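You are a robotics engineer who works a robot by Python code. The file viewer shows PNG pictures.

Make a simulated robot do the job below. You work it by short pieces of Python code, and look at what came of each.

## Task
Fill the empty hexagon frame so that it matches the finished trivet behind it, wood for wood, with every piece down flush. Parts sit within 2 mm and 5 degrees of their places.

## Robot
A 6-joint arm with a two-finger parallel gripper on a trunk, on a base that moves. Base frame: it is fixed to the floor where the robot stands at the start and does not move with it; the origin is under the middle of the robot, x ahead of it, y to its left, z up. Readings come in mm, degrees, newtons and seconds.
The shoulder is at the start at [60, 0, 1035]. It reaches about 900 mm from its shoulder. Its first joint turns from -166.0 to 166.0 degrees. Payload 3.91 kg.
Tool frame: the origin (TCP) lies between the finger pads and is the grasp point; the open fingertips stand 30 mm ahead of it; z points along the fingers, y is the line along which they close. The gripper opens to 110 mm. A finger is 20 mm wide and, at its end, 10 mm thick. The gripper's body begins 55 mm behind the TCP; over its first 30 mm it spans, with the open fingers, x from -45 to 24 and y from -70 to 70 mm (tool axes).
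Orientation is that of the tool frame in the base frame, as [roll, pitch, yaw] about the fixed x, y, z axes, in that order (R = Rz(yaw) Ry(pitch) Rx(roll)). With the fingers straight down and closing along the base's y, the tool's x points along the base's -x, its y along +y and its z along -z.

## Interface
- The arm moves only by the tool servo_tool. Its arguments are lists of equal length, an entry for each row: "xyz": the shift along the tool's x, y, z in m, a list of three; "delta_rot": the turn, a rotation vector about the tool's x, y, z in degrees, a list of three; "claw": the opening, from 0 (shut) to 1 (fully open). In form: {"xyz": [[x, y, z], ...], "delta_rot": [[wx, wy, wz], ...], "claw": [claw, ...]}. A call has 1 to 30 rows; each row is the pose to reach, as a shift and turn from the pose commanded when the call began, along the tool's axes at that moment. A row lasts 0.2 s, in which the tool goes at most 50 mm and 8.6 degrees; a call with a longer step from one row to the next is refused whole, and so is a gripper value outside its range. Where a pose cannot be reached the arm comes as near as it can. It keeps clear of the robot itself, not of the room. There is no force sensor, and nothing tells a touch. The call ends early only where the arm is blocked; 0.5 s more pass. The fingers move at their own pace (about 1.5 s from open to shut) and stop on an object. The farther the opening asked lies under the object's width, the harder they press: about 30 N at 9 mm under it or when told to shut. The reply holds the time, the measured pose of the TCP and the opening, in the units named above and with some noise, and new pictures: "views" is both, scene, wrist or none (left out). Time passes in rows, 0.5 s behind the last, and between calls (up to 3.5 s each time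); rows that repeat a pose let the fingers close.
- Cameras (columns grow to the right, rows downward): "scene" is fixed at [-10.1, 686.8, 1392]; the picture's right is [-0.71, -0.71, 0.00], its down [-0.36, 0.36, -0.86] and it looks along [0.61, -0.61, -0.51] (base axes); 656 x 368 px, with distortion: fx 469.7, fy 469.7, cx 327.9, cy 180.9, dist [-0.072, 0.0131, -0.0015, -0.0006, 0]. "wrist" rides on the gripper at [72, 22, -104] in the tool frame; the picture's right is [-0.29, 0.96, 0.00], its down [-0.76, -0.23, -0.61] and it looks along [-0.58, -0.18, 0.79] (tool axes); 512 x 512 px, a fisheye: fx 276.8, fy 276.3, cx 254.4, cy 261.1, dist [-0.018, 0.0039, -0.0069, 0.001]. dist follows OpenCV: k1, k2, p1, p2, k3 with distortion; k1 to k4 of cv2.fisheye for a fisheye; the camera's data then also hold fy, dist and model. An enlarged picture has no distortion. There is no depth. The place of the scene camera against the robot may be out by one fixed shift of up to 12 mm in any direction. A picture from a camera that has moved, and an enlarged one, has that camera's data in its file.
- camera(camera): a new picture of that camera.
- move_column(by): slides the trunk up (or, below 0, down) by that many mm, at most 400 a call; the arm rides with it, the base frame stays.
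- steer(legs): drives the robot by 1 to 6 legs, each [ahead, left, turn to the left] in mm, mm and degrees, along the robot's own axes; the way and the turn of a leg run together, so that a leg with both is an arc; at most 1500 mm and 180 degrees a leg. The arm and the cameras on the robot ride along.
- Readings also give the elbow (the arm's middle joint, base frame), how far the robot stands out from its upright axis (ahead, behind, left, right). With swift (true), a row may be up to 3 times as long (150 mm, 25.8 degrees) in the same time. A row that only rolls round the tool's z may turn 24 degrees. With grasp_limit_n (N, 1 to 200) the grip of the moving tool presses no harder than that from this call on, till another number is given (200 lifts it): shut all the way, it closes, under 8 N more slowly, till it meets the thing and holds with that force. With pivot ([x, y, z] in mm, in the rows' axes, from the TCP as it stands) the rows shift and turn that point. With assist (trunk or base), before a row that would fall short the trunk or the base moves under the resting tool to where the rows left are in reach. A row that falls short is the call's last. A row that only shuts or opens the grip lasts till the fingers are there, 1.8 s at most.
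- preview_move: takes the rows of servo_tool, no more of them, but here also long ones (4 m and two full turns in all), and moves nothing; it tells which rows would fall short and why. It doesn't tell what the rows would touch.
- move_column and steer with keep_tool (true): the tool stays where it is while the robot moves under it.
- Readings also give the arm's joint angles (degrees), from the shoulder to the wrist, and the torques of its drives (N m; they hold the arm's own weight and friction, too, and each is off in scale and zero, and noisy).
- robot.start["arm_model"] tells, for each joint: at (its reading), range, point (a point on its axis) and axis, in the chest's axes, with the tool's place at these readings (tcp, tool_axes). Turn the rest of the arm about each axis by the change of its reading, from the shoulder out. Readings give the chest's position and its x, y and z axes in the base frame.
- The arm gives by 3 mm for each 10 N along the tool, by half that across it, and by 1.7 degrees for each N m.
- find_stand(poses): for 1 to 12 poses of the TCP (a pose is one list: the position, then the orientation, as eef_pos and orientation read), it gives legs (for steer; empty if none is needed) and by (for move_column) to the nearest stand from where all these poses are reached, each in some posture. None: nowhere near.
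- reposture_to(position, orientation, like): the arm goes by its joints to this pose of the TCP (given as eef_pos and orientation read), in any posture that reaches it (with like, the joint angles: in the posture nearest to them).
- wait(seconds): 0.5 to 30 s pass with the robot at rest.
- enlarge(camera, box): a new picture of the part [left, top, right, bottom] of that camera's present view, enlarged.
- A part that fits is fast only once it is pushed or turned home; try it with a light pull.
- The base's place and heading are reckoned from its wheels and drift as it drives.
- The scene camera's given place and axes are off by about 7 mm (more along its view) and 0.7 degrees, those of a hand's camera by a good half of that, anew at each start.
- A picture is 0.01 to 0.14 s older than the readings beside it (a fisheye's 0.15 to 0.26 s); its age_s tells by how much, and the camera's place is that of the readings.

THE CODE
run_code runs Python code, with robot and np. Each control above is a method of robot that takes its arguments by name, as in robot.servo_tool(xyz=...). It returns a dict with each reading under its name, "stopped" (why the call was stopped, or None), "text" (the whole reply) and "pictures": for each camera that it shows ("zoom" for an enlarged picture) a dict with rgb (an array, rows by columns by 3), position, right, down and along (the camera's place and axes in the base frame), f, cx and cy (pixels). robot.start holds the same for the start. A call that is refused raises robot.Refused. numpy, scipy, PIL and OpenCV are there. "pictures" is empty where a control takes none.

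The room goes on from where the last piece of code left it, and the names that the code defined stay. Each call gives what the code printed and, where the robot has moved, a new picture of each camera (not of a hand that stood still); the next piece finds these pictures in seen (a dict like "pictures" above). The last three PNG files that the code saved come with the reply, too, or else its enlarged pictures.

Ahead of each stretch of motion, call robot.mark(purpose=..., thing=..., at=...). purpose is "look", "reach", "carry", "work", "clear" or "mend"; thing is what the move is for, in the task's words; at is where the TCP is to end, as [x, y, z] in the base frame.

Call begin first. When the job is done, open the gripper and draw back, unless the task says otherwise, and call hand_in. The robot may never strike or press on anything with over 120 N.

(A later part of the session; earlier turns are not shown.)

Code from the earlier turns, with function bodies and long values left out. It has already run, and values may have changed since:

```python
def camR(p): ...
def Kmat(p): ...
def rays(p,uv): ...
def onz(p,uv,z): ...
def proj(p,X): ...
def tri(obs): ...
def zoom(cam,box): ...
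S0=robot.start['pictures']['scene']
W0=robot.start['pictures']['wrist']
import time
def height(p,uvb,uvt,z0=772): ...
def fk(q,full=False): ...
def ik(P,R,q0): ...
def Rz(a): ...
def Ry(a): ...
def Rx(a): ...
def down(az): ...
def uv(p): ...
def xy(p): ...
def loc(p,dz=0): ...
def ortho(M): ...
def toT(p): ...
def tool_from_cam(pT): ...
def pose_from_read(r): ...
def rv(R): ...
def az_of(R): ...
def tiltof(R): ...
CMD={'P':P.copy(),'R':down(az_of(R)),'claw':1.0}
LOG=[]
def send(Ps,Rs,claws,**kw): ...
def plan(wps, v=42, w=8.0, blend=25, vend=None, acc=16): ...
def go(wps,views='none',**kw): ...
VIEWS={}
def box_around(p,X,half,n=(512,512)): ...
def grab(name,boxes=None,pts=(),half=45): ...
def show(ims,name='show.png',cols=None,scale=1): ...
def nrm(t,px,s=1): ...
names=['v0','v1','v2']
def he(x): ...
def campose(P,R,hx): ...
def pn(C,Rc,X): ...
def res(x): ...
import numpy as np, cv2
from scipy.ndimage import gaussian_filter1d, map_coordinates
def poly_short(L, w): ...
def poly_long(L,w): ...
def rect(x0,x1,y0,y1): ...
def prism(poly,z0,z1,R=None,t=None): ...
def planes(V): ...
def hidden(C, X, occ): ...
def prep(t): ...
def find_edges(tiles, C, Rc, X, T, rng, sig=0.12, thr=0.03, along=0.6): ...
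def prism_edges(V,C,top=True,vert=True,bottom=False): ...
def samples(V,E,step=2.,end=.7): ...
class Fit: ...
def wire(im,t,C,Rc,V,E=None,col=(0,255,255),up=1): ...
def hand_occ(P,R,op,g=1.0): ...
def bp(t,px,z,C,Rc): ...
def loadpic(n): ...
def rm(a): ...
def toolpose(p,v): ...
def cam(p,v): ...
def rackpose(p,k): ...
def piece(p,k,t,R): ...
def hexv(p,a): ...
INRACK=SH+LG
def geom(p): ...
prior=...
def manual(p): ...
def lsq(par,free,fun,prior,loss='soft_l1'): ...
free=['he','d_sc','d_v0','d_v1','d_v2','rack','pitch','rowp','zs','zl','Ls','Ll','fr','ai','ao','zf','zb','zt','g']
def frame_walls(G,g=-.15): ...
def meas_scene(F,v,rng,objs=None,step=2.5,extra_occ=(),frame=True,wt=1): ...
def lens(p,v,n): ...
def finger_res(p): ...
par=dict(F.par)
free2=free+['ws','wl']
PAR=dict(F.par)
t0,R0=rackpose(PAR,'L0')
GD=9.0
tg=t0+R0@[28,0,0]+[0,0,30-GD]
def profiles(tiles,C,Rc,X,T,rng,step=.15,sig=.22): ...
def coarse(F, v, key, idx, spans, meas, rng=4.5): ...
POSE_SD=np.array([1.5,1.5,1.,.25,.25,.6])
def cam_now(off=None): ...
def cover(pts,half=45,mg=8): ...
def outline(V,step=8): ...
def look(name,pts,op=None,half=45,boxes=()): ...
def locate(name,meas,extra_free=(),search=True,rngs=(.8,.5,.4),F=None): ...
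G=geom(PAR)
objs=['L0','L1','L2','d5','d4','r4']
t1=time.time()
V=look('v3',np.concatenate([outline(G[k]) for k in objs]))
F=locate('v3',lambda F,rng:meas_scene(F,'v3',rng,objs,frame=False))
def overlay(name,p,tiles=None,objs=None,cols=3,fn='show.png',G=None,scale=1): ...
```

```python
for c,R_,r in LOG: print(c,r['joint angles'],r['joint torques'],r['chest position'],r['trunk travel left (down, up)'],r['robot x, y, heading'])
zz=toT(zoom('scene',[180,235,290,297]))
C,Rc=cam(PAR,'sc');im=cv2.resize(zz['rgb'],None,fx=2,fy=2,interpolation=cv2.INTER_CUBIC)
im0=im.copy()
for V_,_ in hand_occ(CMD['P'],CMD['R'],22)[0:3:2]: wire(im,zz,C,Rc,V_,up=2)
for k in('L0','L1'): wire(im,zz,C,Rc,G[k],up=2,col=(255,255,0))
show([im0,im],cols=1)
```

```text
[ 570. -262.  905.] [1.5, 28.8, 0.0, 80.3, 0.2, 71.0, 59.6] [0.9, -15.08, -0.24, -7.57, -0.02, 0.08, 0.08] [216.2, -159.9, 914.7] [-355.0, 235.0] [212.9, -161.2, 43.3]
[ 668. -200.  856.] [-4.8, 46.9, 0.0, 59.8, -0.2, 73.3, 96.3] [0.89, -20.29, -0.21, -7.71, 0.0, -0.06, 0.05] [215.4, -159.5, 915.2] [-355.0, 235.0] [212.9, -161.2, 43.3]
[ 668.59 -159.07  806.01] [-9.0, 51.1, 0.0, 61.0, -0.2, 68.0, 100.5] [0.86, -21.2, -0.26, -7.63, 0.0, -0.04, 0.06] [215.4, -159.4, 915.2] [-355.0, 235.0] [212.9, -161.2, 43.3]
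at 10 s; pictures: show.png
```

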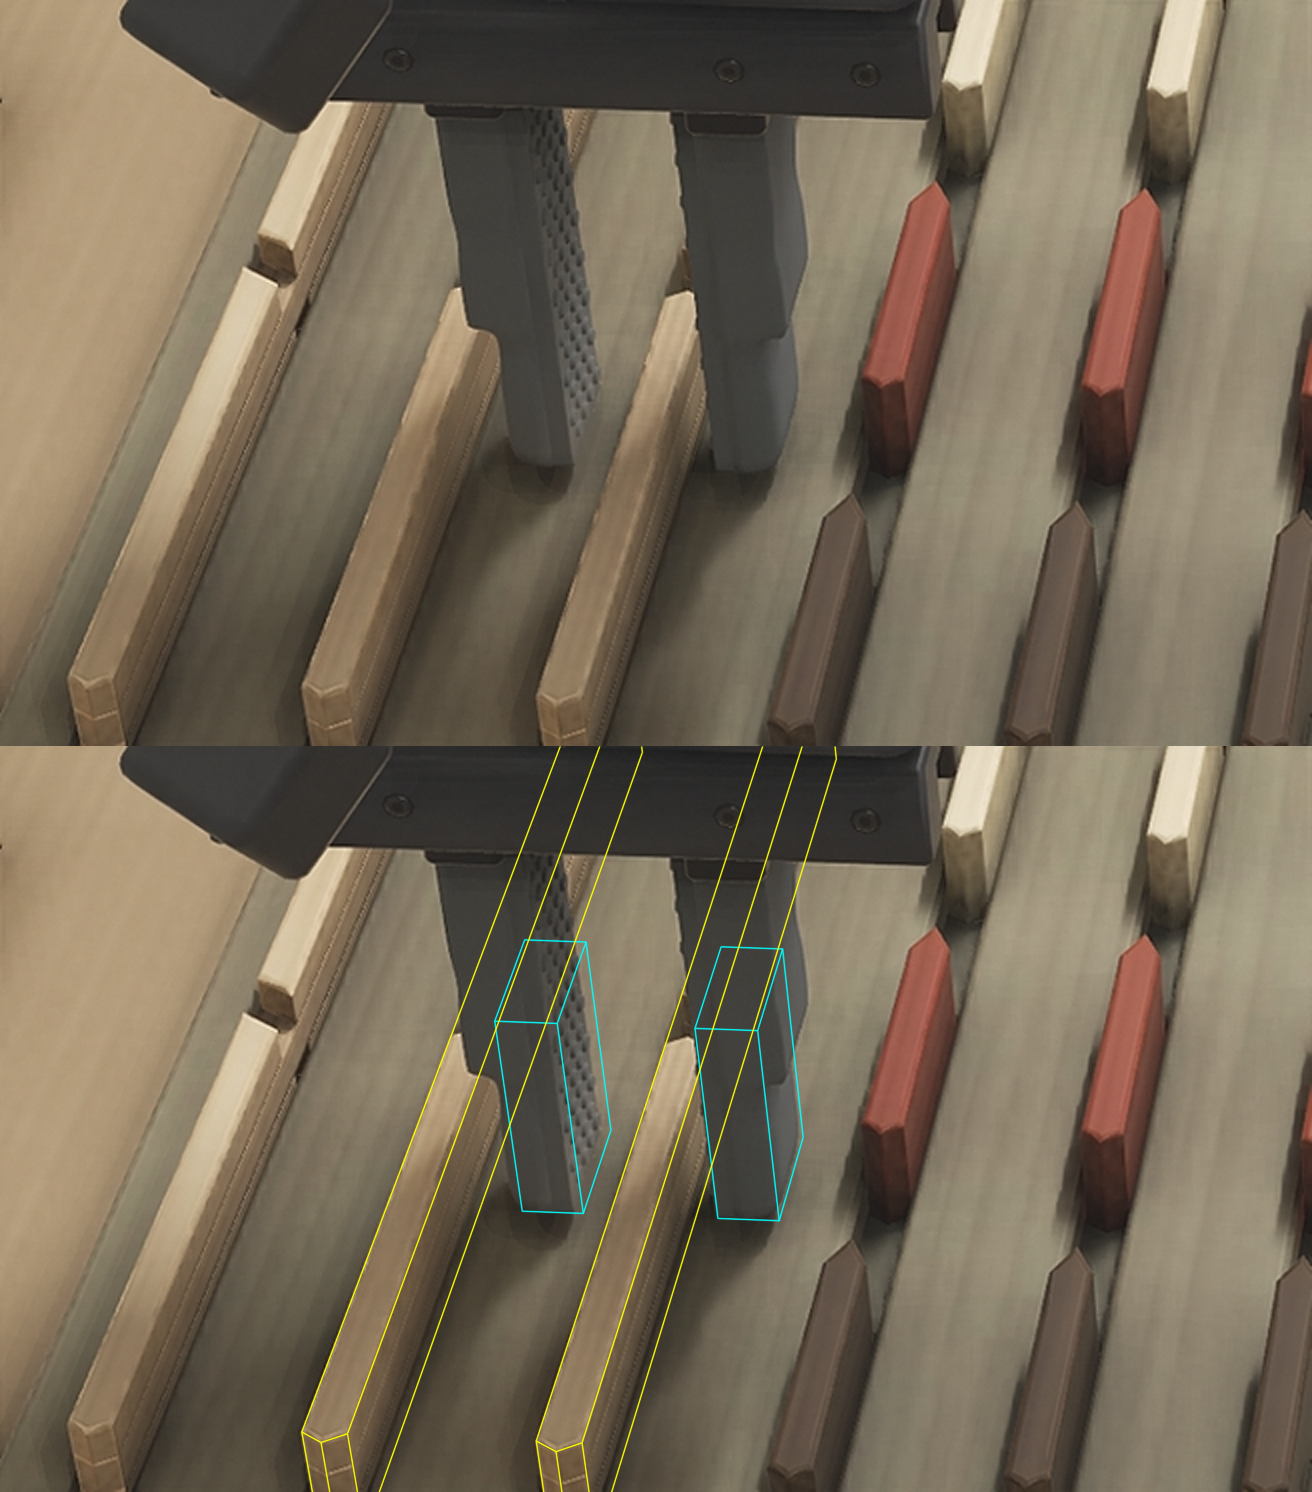

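```python
b=VIEWS['v3']['boxes'][0]
def shifts(ims):
    g=[cv2.cvtColor(a['rgb'],cv2.COLOR_RGB2GRAY).astype(np.float32) for a in ims];w=cv2.createHanningWindow(g[0].shape[::-1],cv2.CV_32F)
    return [(np.round(cv2.phaseCorrelate(g[0].copy(),a.copy(),w)[0],2).tolist(),i['age_s']) for a,i in zip(g,ims)]
A=[VIEWS['v3']['tiles'][0]]+[zoom('wrist',b) for i in range(3)]
print(shifts(A))
r=robot.wait(seconds=0.5);print(r['text'])
B=[zoom('wrist',b) for i in range(2)]
print(shifts(A[:1]+B),A[1]['position'],B[0]['position'])
show([A[0],B[0]])
```

```text
[([0.0, -0.0], 0.247), ([-0.0, -0.02], 0.247), ([0.0, -0.0], 0.247), ([0.0, -0.02], 0.247)]
clock: 10.9
eef_pos: [605.0, 327.8, 807.0]
orientation: [-179.9, 0.1, 131.9]
opening: 21.8
joint angles: [-9.0, 51.0, 0.0, 61.1, -0.2, 68.0, 100.5]
joint torques: [0.65, -20.66, -0.27, -7.58, -0.06, 0.04, 0.11]
elbow: [421.1, 91.4, 1166.8]
trunk travel left (down, up): [-355.0, 235.0]
robot x, y, heading: [212.9, -161.2, 43.3]
stands out: [675.0, 296.0, 296.0, 296.0]
chest position: [215.3, -159.5, 915.2]
chest axes: [[0.7277, 0.6859, -0.0011], [-0.6859, 0.7277, -0.0007], [0.0003, 0.0012, 1.0]]
[([0.0, -0.0], 0.247), ([26.02, 32.06], 0.255), ([26.04, 32.1], 0.255)] [571.8 397.1 908.9] [571.8 396.9 909.4]
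at 11 s; pictures: scene, wrist, show.png
```

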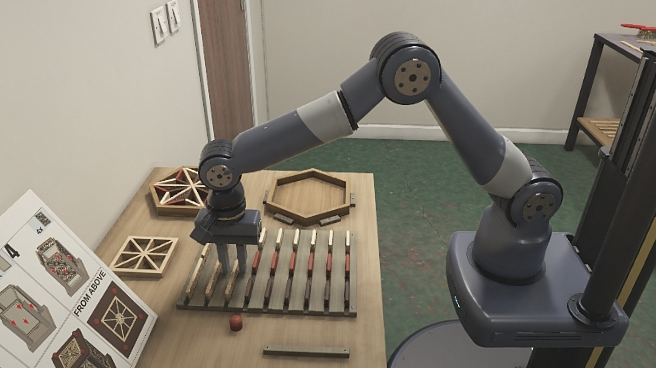

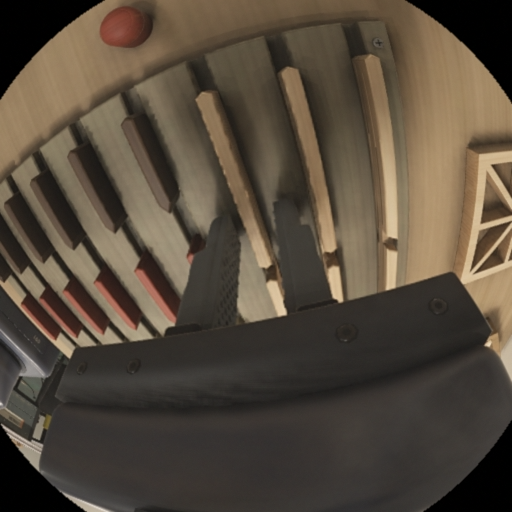

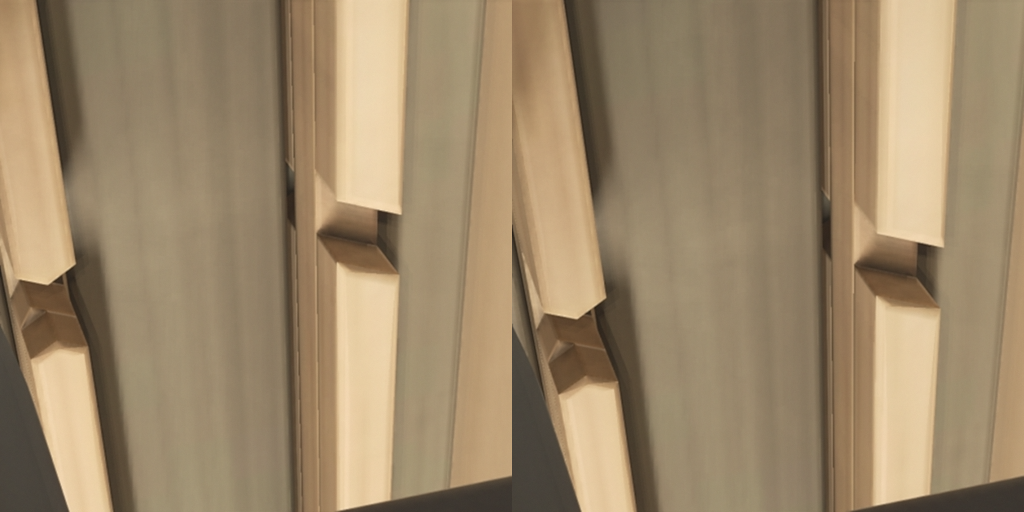

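```python
objs=['L0','L1','L2','d5','d4','r4']
V=look('v3',np.concatenate([outline(G[k]) for k in objs]),half=55)
F=locate('v3',lambda F,rng:meas_scene(F,'v3',rng,objs,frame=False))
print(tool_from_cam(V['W'])[0]-CMD['P'],len(V['tiles']))
prior['d_v2']=(np.zeros(6),np.array([4,4,4,.2,.2,1.5]));prior['d_v1']=(np.zeros(6),np.array([2,2,2,.2,.2,1.]))
prior['d_v0']=(np.zeros(6),np.array([.7,.7,.7,.1,.1,.1]));prior['d_v3']=(np.zeros(6),np.array([.7,.7,.7,.1,.1,.1]))
F=Fit(dict(PAR),prior,geom,cam);fr_=free2+['d_v3']
for rng in(.5,.4):
    F.M=[]
    for v in names+['sc']: meas_scene(F,v,rng*(1.5 if v=='sc' else 1),step=3.5)
    meas_scene(F,'v3',rng,frame=False)
    print(F.solve(fr_,fs=.07,extra=finger_res,nfev=6))
for k in fr_: print(k,np.round(F.par[k],2))
PAR=dict(F.par)
P,R=toolpose(PAR,'v3');t0,R0=rackpose(PAR,'L0');print('strip in tool',R.T@(t0-P),rv(R.T@R0@Rx(180)))
show([F.draw('v3',t) for t in V['tiles'][:6]],cols=3)
```

```text
v3 off [ 1.07 -0.27  0.41 -0.23  0.04  0.04] sd [0.05 0.05 0.06 0.06 0.06 0.03] n,med 288 0.041 ('coarse', array([ 0.8, -0.4,  0. ,  0. ]), np.float64(0.171), np.float64(0.04))
[-0.27 -1.06 -0.25] 11
(4061, np.float64(0.09501663060852848))
(3915, np.float64(0.08784949216148319))
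he [-2.37 -1.79  8.18 -0.02 -0.11  0.04]
d_sc [11.45 -0.92  0.97  0.63  0.42 -0.49]
d_v0 [ 0.52  0.27 -0.    0.06  0.01 -0.13]
d_v1 [-0.07  1.16 -1.    0.21  0.04 -0.23]
d_v2 [-3.79 -1.94 -0.01  0.07  0.2   0.68]
rack [ 450.94 -186.13   -0.22]
pitch 36.01
rowp 77.06
zs 784.93
zl 784.88
Ls 52.48
Ll 199.59
fr [ 544.04 -441.64   -0.2 ]
ai 86.83
ao 96.86
zf 784.07
zb 763.17
g [0.78 4.14 9.79]
ws 6.83
wl 7.02
d_v3 [-0.42 -0.35  0.12 -0.09  0.02  0.13]
strip in tool [-27.52  -1.04  21.3 ] [-0.02  0.09  0.02]
at 11 s; pictures: show.png
```

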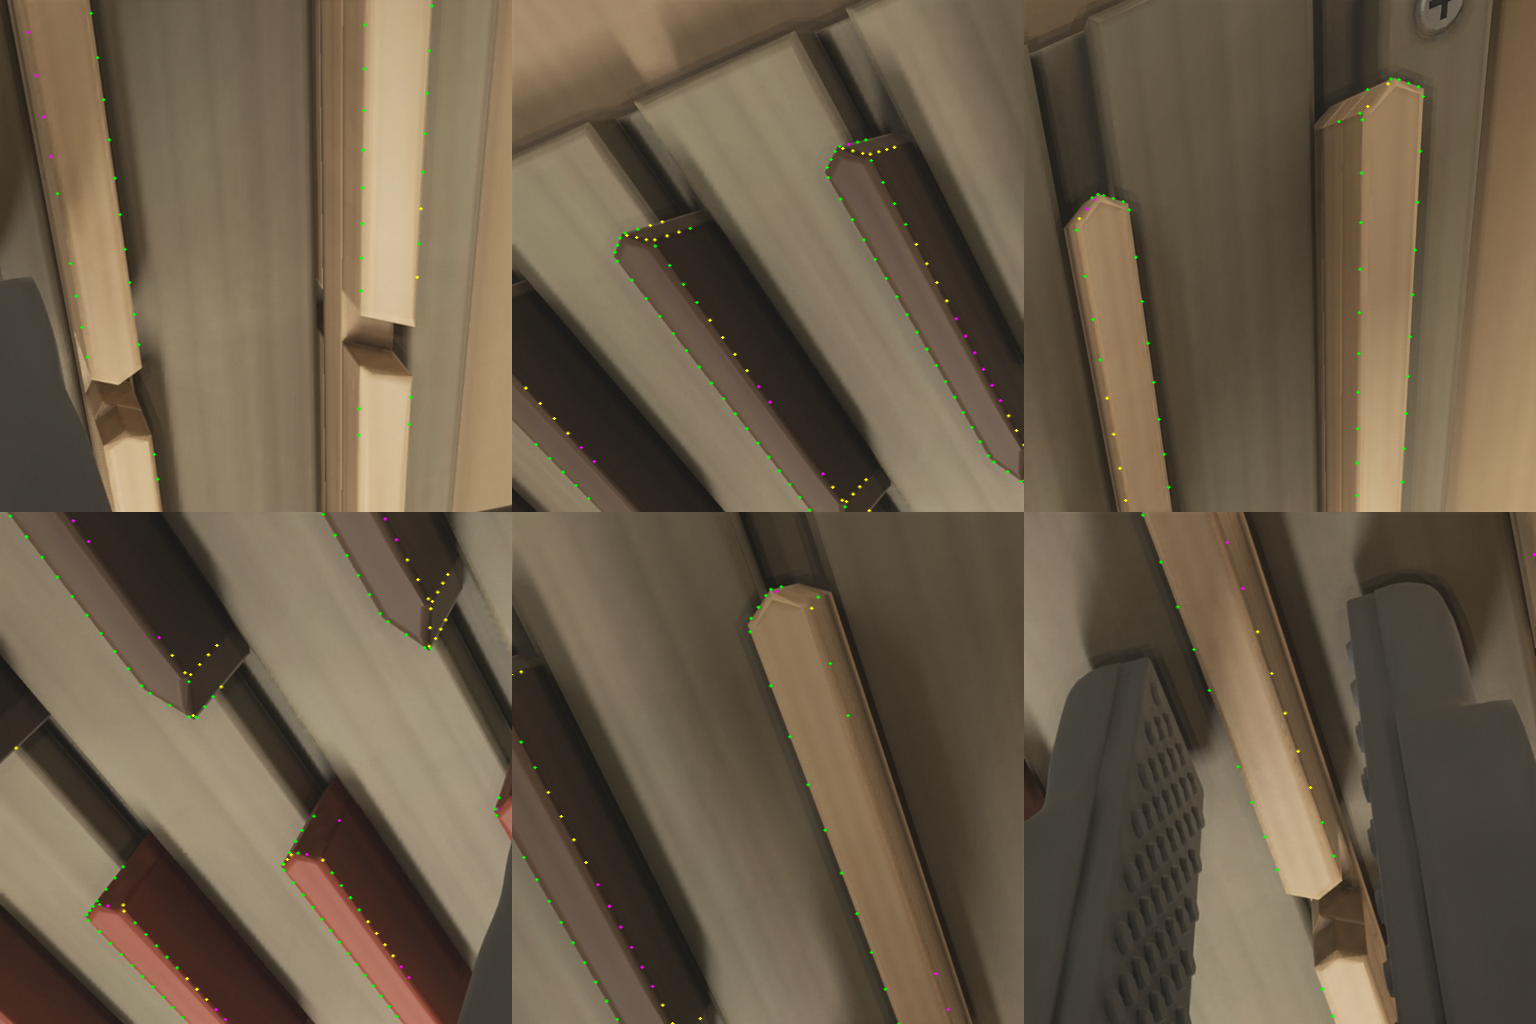

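```python
def settle(): 
    r=robot.wait(seconds=0.5);LOG.append((CMD['P'].copy(),CMD['R'].copy(),{k:v for k,v in r.items() if k!='pictures'}));return r
def frame_dir(a): a=np.radians(a+PAR['fr'][2]);return np.array([np.cos(a),np.sin(a),0])
def fc(z=0): return np.array([PAR['fr'][0],PAR['fr'][1],z])
Pg=CMD['P']+[-1.0,0,0];Rg=CMD['R']
r=send([Pg,Pg],[Rg,Rg],[0.2,0],views='none')
hov=fc(PAR['zf']+4+42.3)+27.5*frame_dir(30);Rh=down(30+PAR['fr'][2])
robot.mark(purpose='carry',thing='bottom long strip into the frame',at=[float(a) for a in xy(hov-[0,0,25])])
r=go([(Pg+[0,0,42],Rg,0),(hov+[0,0,18],Rh,0),(hov,Rh,0)],v=[22,42,14],blend=[16,14])
r=settle();print(r['opening'])
```

```text
t 11.8 rows 2 cmd [ 667.59 -159.07  806.01] err [ 0.43 -0.79  0.79] rot [-0.3   0.1  -0.27] open 6.0 q [ -9.1  51.   61.3  -0.2  67.8 101.1] 
t 14.8 rows 12 cmd [ 567.9  -427.97  830.37] err [-1.33 -1.03  0.43] rot [ 0.12  0.19 -0.  ] open 6.0 q [ 21.7  38.1  79.9   0.   62.2 129.8] 
6.0
at 15 s; pictures: scene, wrist
```

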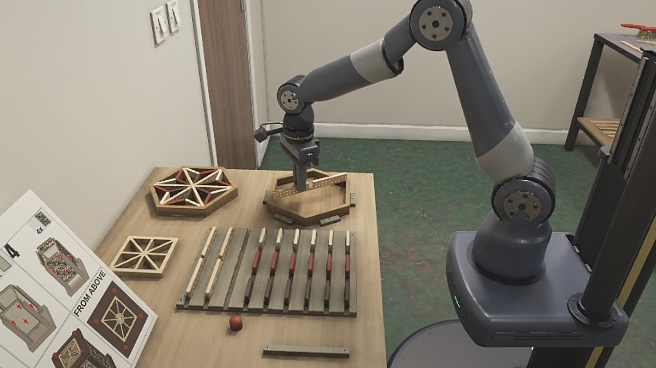

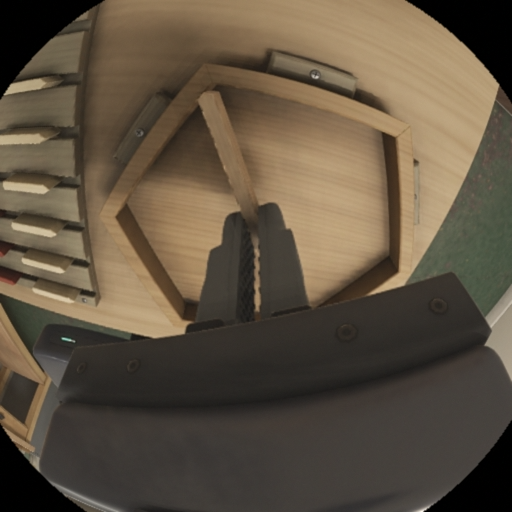

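```python
PLACED=[];HELD={'k':None,'v':None}
INRACK=[k for k in INRACK if k!='L0']
def heldpose(p,v=None):
    P,R=toolpose(p,v or HELD['v']);h=p['h'];return P+R@h[:3],R@rm(h[3:])@Rx(180)
def placedpose(p,k):
    q=p['p_'+k];return np.array([q[0],q[1],p['zf']+q[3]]),rm([q[4],q[5],0])@Rz(q[2])
def geom(p):
    G={k:piece(p,k,*rackpose(p,k)) for k in INRACK}
    for k in PLACED: G[k]=piece(p,k,*placedpose(p,k))
    if HELD['k']: G[HELD['k']]=piece(p,HELD['k'],*heldpose(p))
    G['Fi']=prism(hexv(p,p['ai']),p['zb'],p['zf']);G['Fo']=prism(hexv(p,p['ao']),p['zt'],p['zf'])
    return G
def scene_look(name,pts,half=(55,31)):
    C,Rc=cam(PAR,'sc');W=dict(S0);W.update(position=C,right=Rc[:,0],down=Rc[:,1],along=Rc[:,2])
    VIEWS[name]={'W':W,'tiles':[toT(zoom('scene',box_around(W,X,half,(656,368)))) for X in pts]};return VIEWS[name]
HELD.update(k='L0',v='h0');PAR['h']=np.array([-27.5,0,21.3,0,0,0.]);prior['h']=(PAR['h'].copy(),np.array([1,.5,.5,.3,.3,.3]))
VIEWS['h0']={'prior':(CMD['P'].copy(),CMD['R'].copy())};PAR['d_h0']=np.zeros(6)
G=geom(PAR)
V=look('h0',np.concatenate([outline(G[k]) for k in('L0','Fi','Fo')]),op=6,half=48);print(len(V['tiles']))
Vs=scene_look('sc_h0',[fc(790)])
F=locate('h0',lambda F,rng:meas_scene(F,'h0',rng,['w0','w1','w2','w3','w4']))
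overlay('h0',PAR,objs=['L0','Fi','Fo'],cols=4,scale=.8,fn='a.png')
overlay('sc_h0',PAR,objs=['L0','Fi'],fn='b.png',scale=2)
show(Vs['tiles'],'c.png',scale=2)
```

```text
11
h0 off [-2.14 -1.01 -0.77  0.31  0.14 -0.05] sd [0.08 0.11 0.06 0.08 0.08 0.04] n,med 343 0.094 ('coarse', array([-2.4, -0.4, -0.8,  0. ]), np.float64(0.132), np.float64(0.034))
at 15 s; pictures: a.png, c.png
```

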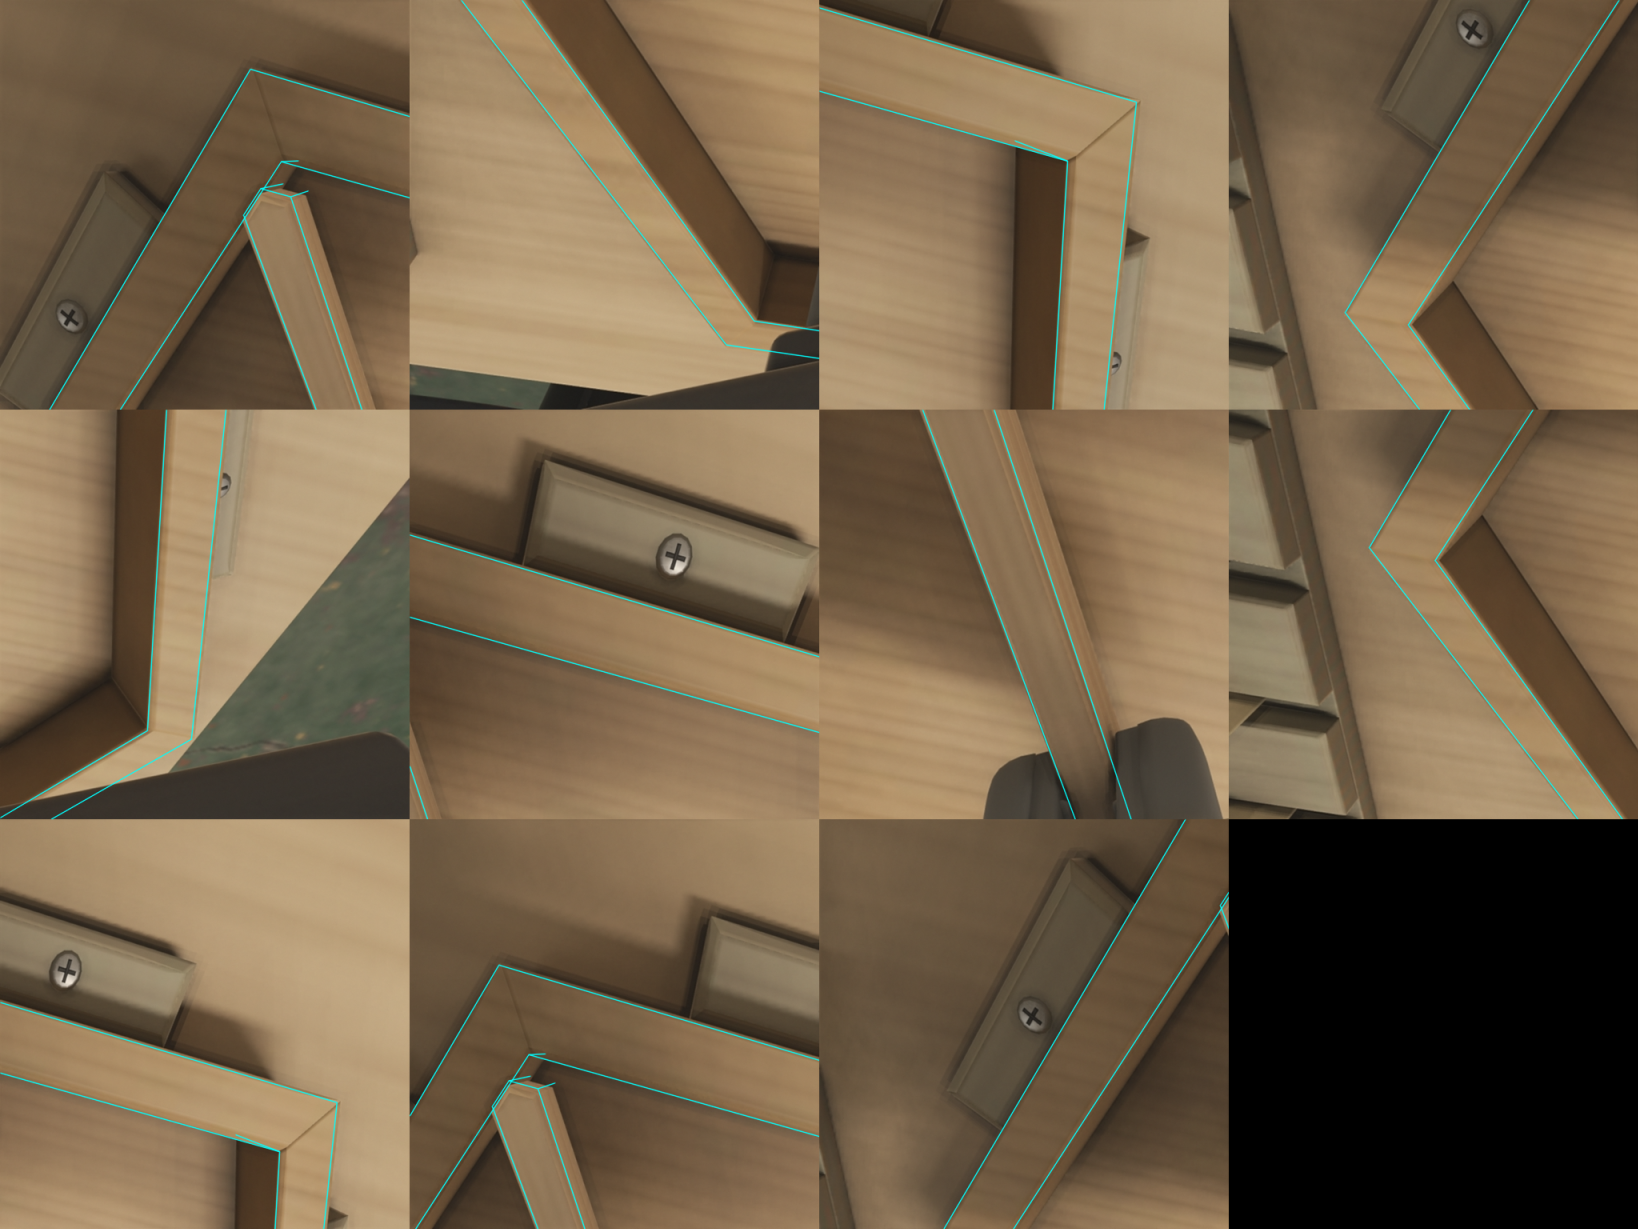

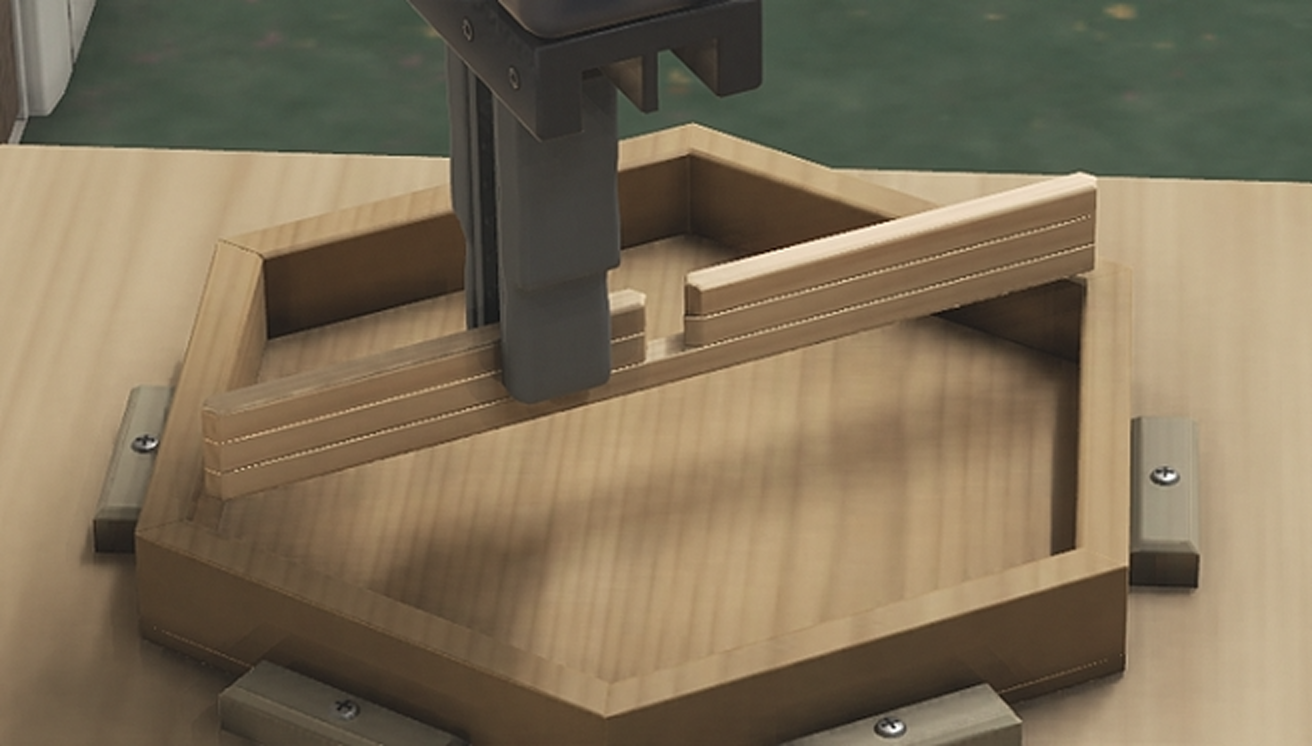

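```python
def resid_table(F,v,objs=None):
    for m in F.M:
        if m['v']!=v or (objs and m['o'] not in objs): continue
        s=''
        for a,b in sorted(set(zip(m['a'],m['b']))):
            i=(m['a']==a)&(m['b']==b);s+=f" {a}-{b}{'s' if m['sil'][i][0] else ''}:{np.median(m['r'][i]):+.2f}({i.sum()})"
        print(v,m['o'],s)
def meas_held(F,v,rng,thr=.025,wt=1):
    p=F.par;G=F.geom(p);k=HELD['k'];V=G[k];C,Rc=F.cam(p,v);ctr=V[:6].mean(0)
    hand=hand_occ(*toolpose(p,HELD['v']),VIEWS[HELD['v']]['op'],.6 if not v.startswith('sc') else 2)
    S=samples(V,prism_edges(V,C,bottom=True),1.5,.5)
    F.measure(v,VIEWS[v]['tiles'],k,V,S,hand,rng,lambda X:(k[0]!='L')|(np.linalg.norm((X-ctr)[:,:2],axis=1)>8),wt=wt,thr=thr)
def mm(F,rng):
    meas_scene(F,'h0',rng,[],step=1.5);meas_held(F,'h0',rng)
F=locate('h0',mm,['h'],search=False)
print('h',F.par['h'],F.sd['h']);resid_table(F,'h0')
t,R=heldpose(F.par);print('strip centre vs frame',Rz(-30-PAR['fr'][2])@(t-fc(PAR['zf'])),'yaw',az_of(R)-30-PAR['fr'][2],'tilt',rv(R@Rz(-az_of(R))))
show([F.draw('h0',V['tiles'][i],1) for i in(0,1,2,3,4,6)],'a.png')
F2=Fit(dict(F.par),prior,geom,cam)
for rng in(.8,.6):
    F2.M=[];meas_scene(F2,'sc_h0',rng,[],step=1.5);F2.solve(['d_sc'],fs=.15,nfev=3) if False else None
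    meas_held(F2,'sc_h0',rng)
resid_table(F2,'sc_h0')
overlay('sc_h0',F.par,objs=['L0','Fi'],fn='b.png',scale=2,cols=1)
```

```text
h0 off [-2.13 -1.03 -0.76  0.33  0.15 -0.05] sd [0.06 0.08 0.05 0.06 0.06 0.03] n,med 726 0.071 
h [-27.93  -0.    21.45   0.47   0.    -0.25] [0.06 0.13 0.45 0.15 0.22 0.08]
h0 Fi  0-1s:+0.06(37) 1-2s:-0.08(30) 4-5s:+0.19(51) 5-0s:-0.03(55) 6-7:+0.28(48) 7-8:-0.01(54) 9-10:+0.05(13) 10-11:-0.21(54)
h0 Fo  0-1s:-0.03(62) 1-2s:+0.03(55) 4-5s:-0.01(54) 5-0s:+0.21(60)
h0 L0  0-1s:+0.04(3) 0-6s:+0.01(13) 1-2s:+0.02(39) 4-5:-0.08(38) 5-0:-0.17(2) 5-11:-0.01(12) 10-11s:+0.02(43) 11-6s:+0.01(3)
strip centre vs frame [-2.78  0.32 24.07] yaw 0.2033212217125528 tilt [0.74 0.38 0.  ]
sc_h0 Fi  0-1s:-0.24(30) 1-2s:-0.38(32) 2-3s:+0.11(51) 3-4s:-0.07(30) 4-5s:+0.24(36) 5-0s:+0.12(34) 8-9:+0.00(38) 9-10:-0.09(22) 10-11:-0.39(36) 11-6:+0.11(12)
sc_h0 Fo  0-1s:-0.10(62) 1-2s:+0.05(62) 2-3s:-0.22(43) 3-4s:-0.41(17) 4-5s:-0.46(3) 5-0s:-0.08(56)
sc_h0 L0  0-1:+0.12(1) 0-6s:-0.13(12) 1-2:+0.27(58) 1-7:-0.15(12) 2-3s:-0.12(3) 2-8s:+0.06(14) 4-5s:+0.52(5) 5-0s:-0.22(3) 7-8s:-0.28(24)
at 15 s; pictures: a.png, b.png
```

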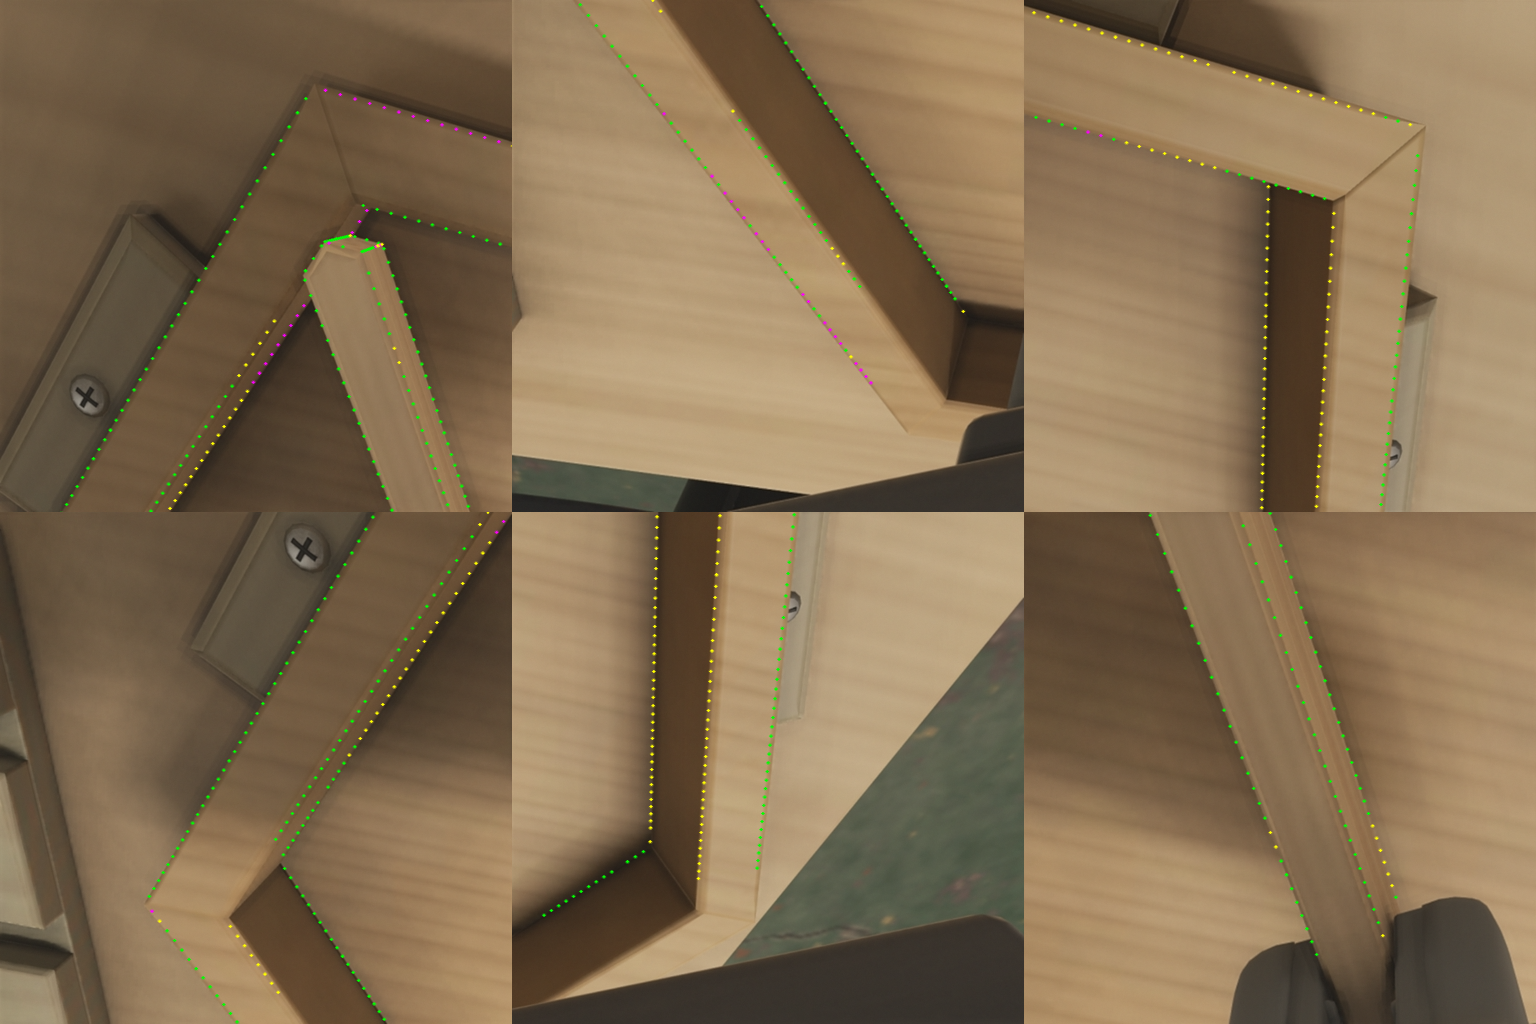

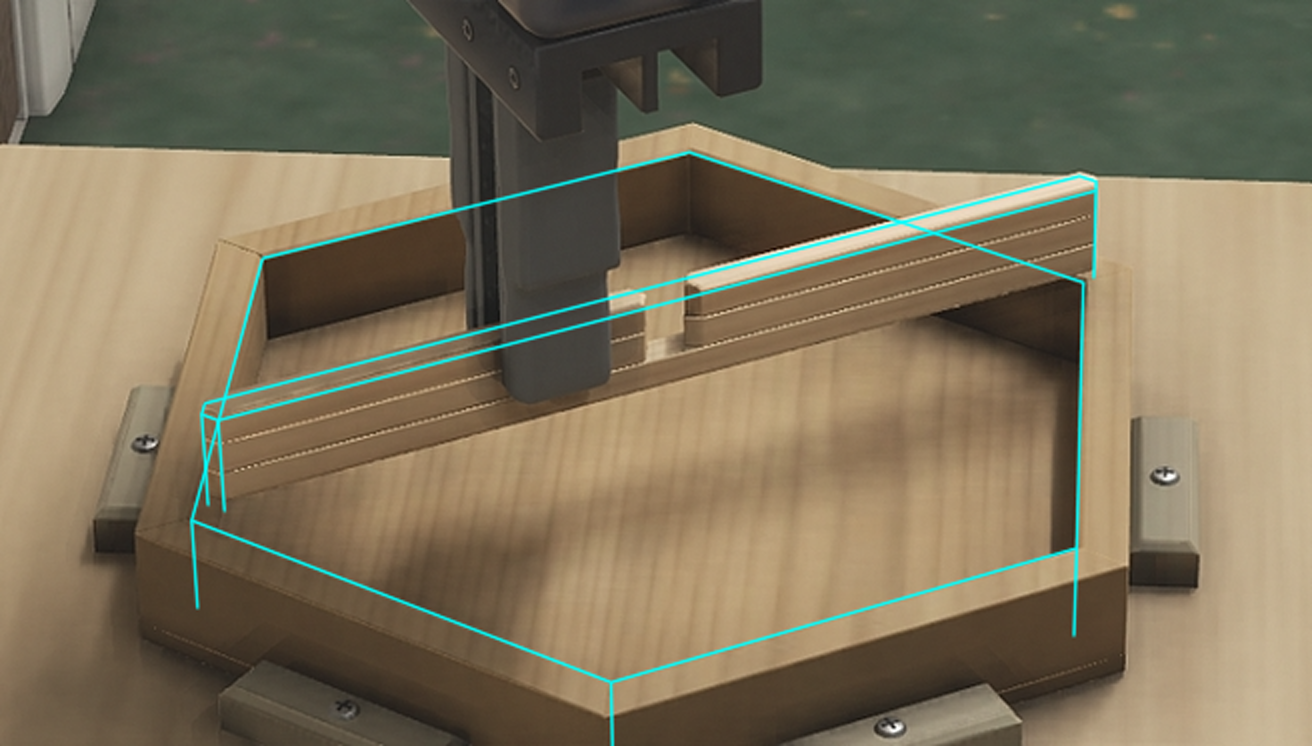

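```python
def stretch(a,lo=1,hi=99.5):
    a=(a['rgb'] if isinstance(a,dict) else a).astype(np.float32);g=a.mean(2);l,h=np.percentile(g,[lo,hi]);return np.clip((a-l)/(h-l)*235+10,0,255).astype(np.uint8)
za_=zoom('wrist',[185,60,235,110]);zb_=zoom('wrist',[375,110,425,160]);zc_=zoom('wrist',[95,190,145,240])
show([stretch(za_),stretch(zb_),stretch(zc_)],'a.png')
a=Vs['tiles'][0]['rgb']
show([cv2.resize(stretch(a[185:275,70:160]),None,fx=7,fy=7,interpolation=cv2.INTER_CUBIC),cv2.resize(stretch(a[75:165,490:580]),None,fx=7,fy=7,interpolation=cv2.INTER_CUBIC)],'b.png')
F=Fit(dict(F.par),prior,geom,cam)
for rng in(.9,.6,.45):
    F.M=[];mm(F,rng);meas_scene(F,'sc_h0',rng*1.3,[],step=1.5);meas_held(F,'sc_h0',rng*2)
    meas_scene(F,'v0',rng,[],step=2)
    print(F.solve(['d_h0','d_v0','d_sc','h','hl','zb','ao','wl','Ll'],fs=.1,nfev=6))
for k in ['d_h0','d_v0','d_sc','h','hl','zb','ao','wl','Ll']: print(k,np.round(F.par[k],2),np.round(F.sd[k],2))
for v in('h0','sc_h0','v0'): resid_table(F,v)
t,R=heldpose(F.par);print('strip centre vs frame',Rz(-30-PAR['fr'][2])@(t-fc(PAR['zf'])),'yaw',az_of(R)-30-PAR['fr'][2],'tilt',rv(R@Rz(-az_of(R))))
```

```text
(2157, np.float64(0.09375073979276258))
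(2137, np.float64(0.0813674724964097))
(2064, np.float64(0.06675074132684924))
d_h0 [-2.23 -0.55 -0.06  0.12  0.1  -0.07] [0.05 0.07 0.04 0.05 0.05 0.02]
d_v0 [-0.5   0.67  0.66 -0.05 -0.14 -0.1 ] [0.13 0.16 0.17 0.04 0.05 0.04]
d_sc [ 7.68  0.3   0.46  0.59  0.26 -0.37] [1.13 0.38 0.7  0.03 0.04 0.06]
h [-27.96   0.08  21.03   0.32   0.13  -0.22] [0.1  0.09 0.09 0.18 0.08 0.07]
hl 20.03 0.1
zb 763.96 0.07
ao 97.19 0.02
wl 7.04 0.07
Ll 199.59 0.19
h0 Fi  0-1s:-0.25(50) 1-2s:+0.17(52) 4-5s:-0.00(51) 5-0s:+0.08(55) 6-7:+0.10(49) 7-8:+0.01(55) 9-10:+0.00(13) 10-11:-0.07(55)
h0 Fo  0-1s:-0.02(61) 1-2s:-0.14(54) 4-5s:+0.04(54) 5-0s:-0.02(62)
h0 L0  0-1s:+0.01(3) 0-6s:-0.00(13) 1-2s:+0.02(39) 4-5:-0.03(39) 5-0:-0.17(2) 5-11:+0.01(11) 10-11s:+0.02(43) 11-6s:+0.03(3)
sc_h0 Fi  0-1s:-0.31(32) 1-2s:-0.47(14) 2-3s:+0.01(51) 3-4s:-0.03(30) 4-5s:+0.07(36) 5-0s:-0.08(35) 8-9:+0.03(39) 9-10:+0.57(13) 10-11:+0.11(37) 11-6:+0.05(12)
sc_h0 Fo  0-1s:+0.07(62) 1-2s:-0.00(62) 2-3s:+0.03(42) 3-4s:-0.46(36) 4-5s:-0.61(14) 5-0s:+0.05(58)
sc_h0 L0  0-1:+0.36(3) 0-6s:-0.01(13) 1-2:-0.21(99) 1-7:-0.09(12) 2-3s:-0.00(3) 2-8s:+0.00(13) 3-4s:-0.17(3) 4-5s:-0.07(94) 5-0s:+0.12(3) 6-7s:+0.85(3) 7-8s:-0.01(119)
v0 Fi  0-1s:+0.03(14) 1-2s:-0.23(39) 2-3s:-0.27(40) 3-4s:-0.36(31) 4-5s:+0.07(17) 6-7:-0.00(22) 9-10:-0.04(25) 10-11:-0.01(25)
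v0 Fo  0-1s:-0.19(12) 1-2s:+0.04(46) 2-3s:+0.14(46) 3-4s:+0.02(44) 4-5s:-0.55(1)
strip centre vs frame [-2.68  0.63 25.22] yaw 0.15116037896503415 tilt [0.46 0.15 0.  ]
at 15 s; pictures: a.png, b.png
```

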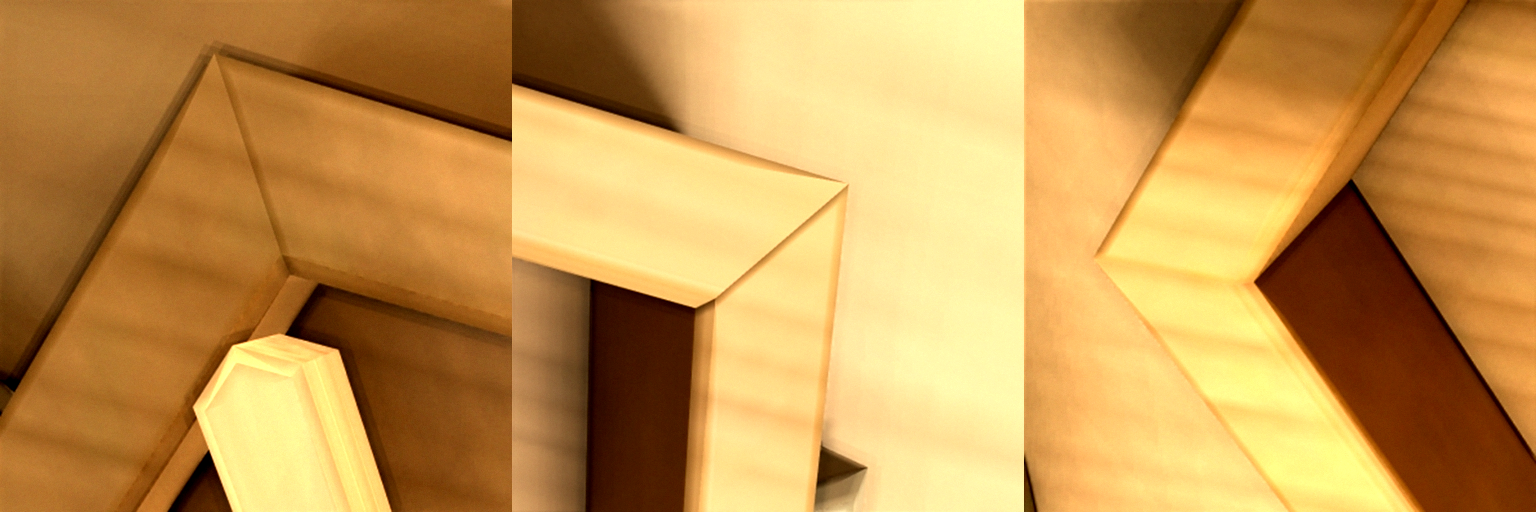

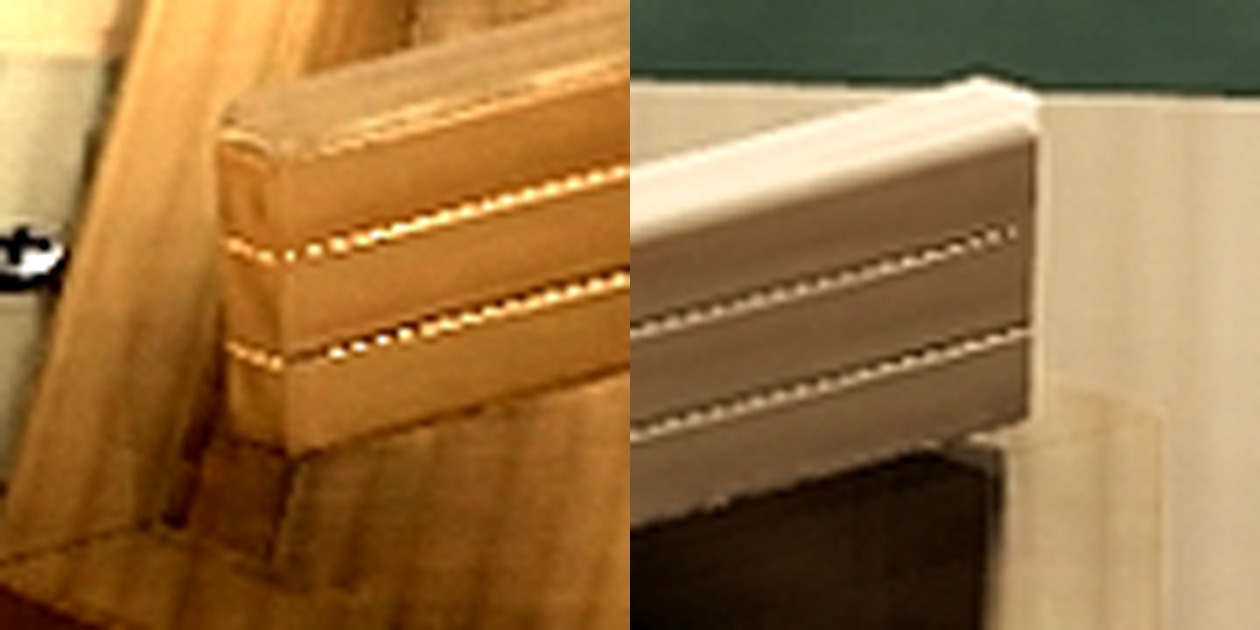

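```python
PAR=dict(F.par);PAR.update(ch=1.0,cw=1.0,hl=20.,hs=20.)
def geom(p):
    G={k:piece(p,k,*rackpose(p,k)) for k in INRACK}
    for k in PLACED: G[k]=piece(p,k,*placedpose(p,k))
    if HELD['k']: G[HELD['k']]=piece(p,HELD['k'],*heldpose(p))
    G['Fi']=prism(hexv(p,p['ai']),p['zb'],p['zf']-p['ch']);G['Fo']=prism(hexv(p,p['ao']),p['zt'],p['zf']);G['Fc']=prism(hexv(p,p['ai']+p['cw']),p['zf']-p['ch'],p['zf'])
    return G
def frame_walls(G,g=-.1):
    W=[]
    for Vi,z0,z1 in((G['Fi'],G['Fo'][6,2],G['Fi'][0,2]),(G['Fc'],G['Fi'][0,2]-1,G['Fo'][0,2])):
        Vo=G['Fo']
        for i in range(6):
            j=(i+1)%6;W.append((prism(np.array([Vi[i,:2],Vo[i,:2],Vo[j,:2],Vi[j,:2]]),z0,z1),g))
    return W
def meas_scene(F,v,rng,objs=None,step=2.5,extra_occ=(),frame=True,wt=1,ignore=()):
    p=F.par;G=F.geom(p);C,Rc=F.cam(p,v);tiles=VIEWS[v]['tiles']
    hand=[] if v.startswith('sc') else hand_occ(*toolpose(p,v),VIEWS[v].get('op',VIEWS[v]['claw']*110),1.5)
    if v.startswith('sc') and 'hand' in VIEWS[v]: hand=hand_occ(*VIEWS[v]['hand'],3.5)
    pcs=[k for k in G if k[0]!='F' and k not in ignore]
    walls=frame_walls(G)
    for k in (objs if objs is not None else pcs):
        V=G[k];inr=k in INRACK;S=samples(V,prism_edges(V,C,vert=inr or k[0]!='L'),step*(1.5 if k[0]=='L' else 1));ctr=V[:6].mean(0)
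        near=[(G[o],.3 if (inr or o==HELD['k']) else -.05) for o in pcs if o!=k and (o[0]=='L' or np.linalg.norm(G[o][:6].mean(0)-ctr)<(160 if k[0]=='L' else 90))]
        keep=lambda X:((X[:,2]>p['zs']-11)|(not inr))&((k[0]!='L')|(np.linalg.norm((X-ctr)[:,:2],axis=1)>8))
        F.measure(v,tiles,k,V,S,hand+near+list(extra_occ)+([] if inr else walls),rng,keep,wt=wt)
    if frame:
        occ=hand+walls+[(G[o],.3 if o==HELD['k'] else 0) for o in pcs if o not in INRACK]+list(extra_occ)
        N,d=planes(G['Fi']);fv=N@C-d>0
        for k in('Fi','Fo','Fc'):
            V=G[k];E=[(i,(i+1)%6,k!='Fc') for i in range(6)]
            if k=='Fi': E+=[(6+i,6+(i+1)%6,True) for i in range(6) if not fv[i]]
            if k=='Fc' and v.startswith('sc'): E=[(i,(i+1)%6,True) for i in range(6) if fv[i]]
            F.measure(v,tiles,k,V,samples(V,E,step*1.2,1.5),occ,min(rng,.45) if k=='Fc' and not v.startswith('sc') else rng,wt=wt,thr=.03)
VIEWS['sc_h0']['hand']=(CMD['P'].copy(),CMD['R'].copy(),6)
F=Fit(dict(PAR),prior,geom,cam);fr_=['d_h0','d_v0','d_v1','d_sc','h','zb','ao','ch','cw','wl','Ll']
for rng in(1.0,.7,.5,.4,.35):
    F.M=[];mm(F,rng);meas_scene(F,'sc_h0',rng*1.5,[],step=1.5);meas_held(F,'sc_h0',rng*2)
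    meas_scene(F,'v0',rng,[],step=2,ignore=['L0']);meas_scene(F,'v1',rng,[],step=2,ignore=['L0'])
    print(F.solve(fr_,fs=rng/6,nfev=6))
for k in fr_: print(k,np.round(F.par[k],2),np.round(F.sd[k],2))
for v in('h0','sc_h0','v0'): resid_table(F,v)
t,R=heldpose(F.par);print('strip centre vs frame',Rz(-30-PAR['fr'][2])@(t-fc(PAR['zf'])),'yaw',az_of(R)-30-PAR['fr'][2],'tilt',rv(R@Rz(-az_of(R))))
```

```text
(2627, np.float64(0.08710374540504333))
(2647, np.float64(0.06699424719446387))
(2602, np.float64(0.05992473417437451))
(2530, np.float64(0.05546575793671442))
(2479, np.float64(0.05390984090529175))
d_h0 [-2.22 -0.29 -1.01  0.03  0.06 -0.08] [0.04 0.06 0.05 0.04 0.04 0.02]
d_v0 [ 0.03  0.45  0.26  0.01  0.03 -0.11] [0.12 0.15 0.16 0.03 0.04 0.03]
d_v1 [ 0.1   1.58 -1.52  0.12  0.08 -0.25] [0.25 0.44 0.49 0.13 0.1  0.06]
d_sc [ 9.95 -2.43  2.18  0.74  0.39 -0.42] [1.17 0.46 0.83 0.04 0.04 0.06]
h [-28.04   0.21  20.46   0.36   0.14  -0.23] [0.1  0.09 0.09 0.17 0.08 0.07]
zb 763.02 0.06
ao 97.21 0.02
ch 1.08 0.05
cw 0.37 0.04
wl 7.02 0.06
Ll 199.71 0.2
h0 Fi  0-1s:+0.10(34) 1-2s:+0.05(52) 4-5s:+0.01(52) 5-0s:+0.04(55) 6-7s:-0.07(48) 7-8s:-0.00(55) 9-10s:+0.03(14) 10-11s:-0.01(55)
h0 Fo  0-1s:-0.01(62) 1-2s:-0.04(52) 4-5s:-0.02(55) 5-0s:-0.01(61)
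h0 Fc  0-1:+0.06(40) 1-2:+0.23(26) 4-5:+0.20(19) 5-0:-0.05(27)
h0 L0  0-1s:+0.00(3) 0-6s:+0.01(13) 1-2s:+0.03(39) 4-5:-0.02(39) 5-0:-0.18(2) 5-11:+0.03(11) 10-11s:+0.02(42) 11-6s:+0.01(3)
sc_h0 Fi  2-3s:+0.01(51) 3-4s:-0.49(22) 4-5s:-0.20(20) 5-0s:+0.04(32) 8-9s:-0.04(38) 9-10s:+0.23(22) 10-11s:-0.02(29) 11-6s:+0.21(12)
sc_h0 Fo  0-1s:-0.01(62) 1-2s:+0.03(62) 2-3s:+0.04(48) 3-4s:+0.23(22) 4-5s:+0.04(23) 5-0s:+0.26(62)
sc_h0 Fc  0-1s:-0.13(40) 1-2s:-0.38(30)
sc_h0 L0  0-1:+0.51(3) 0-6s:+0.22(12) 1-2:-0.15(99) 1-7:+0.19(12) 2-3s:+0.02(3) 2-8s:+0.01(13) 3-4s:-0.19(3) 4-5s:-0.10(92) 5-0s:+0.31(3) 7-8s:-0.02(118)
v0 Fi  0-1s:-0.09(15) 1-2s:-0.04(41) 2-3s:+0.01(41) 3-4s:-0.17(22) 4-5s:-0.04(17) 6-7s:-0.01(22) 9-10s:-0.08(36) 10-11s:+0.02(25)
v0 Fo  0-1s:+0.31(14) 1-2s:+0.02(46) 2-3s:-0.02(46) 3-4s:+0.12(43) 4-5s:-0.00(11)
v0 Fc  1-2:+0.07(41) 2-3:-0.14(41) 3-4:+0.08(31)
strip centre vs frame [-2.63  0.7  24.85] yaw 0.1589861640470535 tilt [0.42 0.12 0.  ]
at 15 s; pictures: none, as the robot has not moved
```

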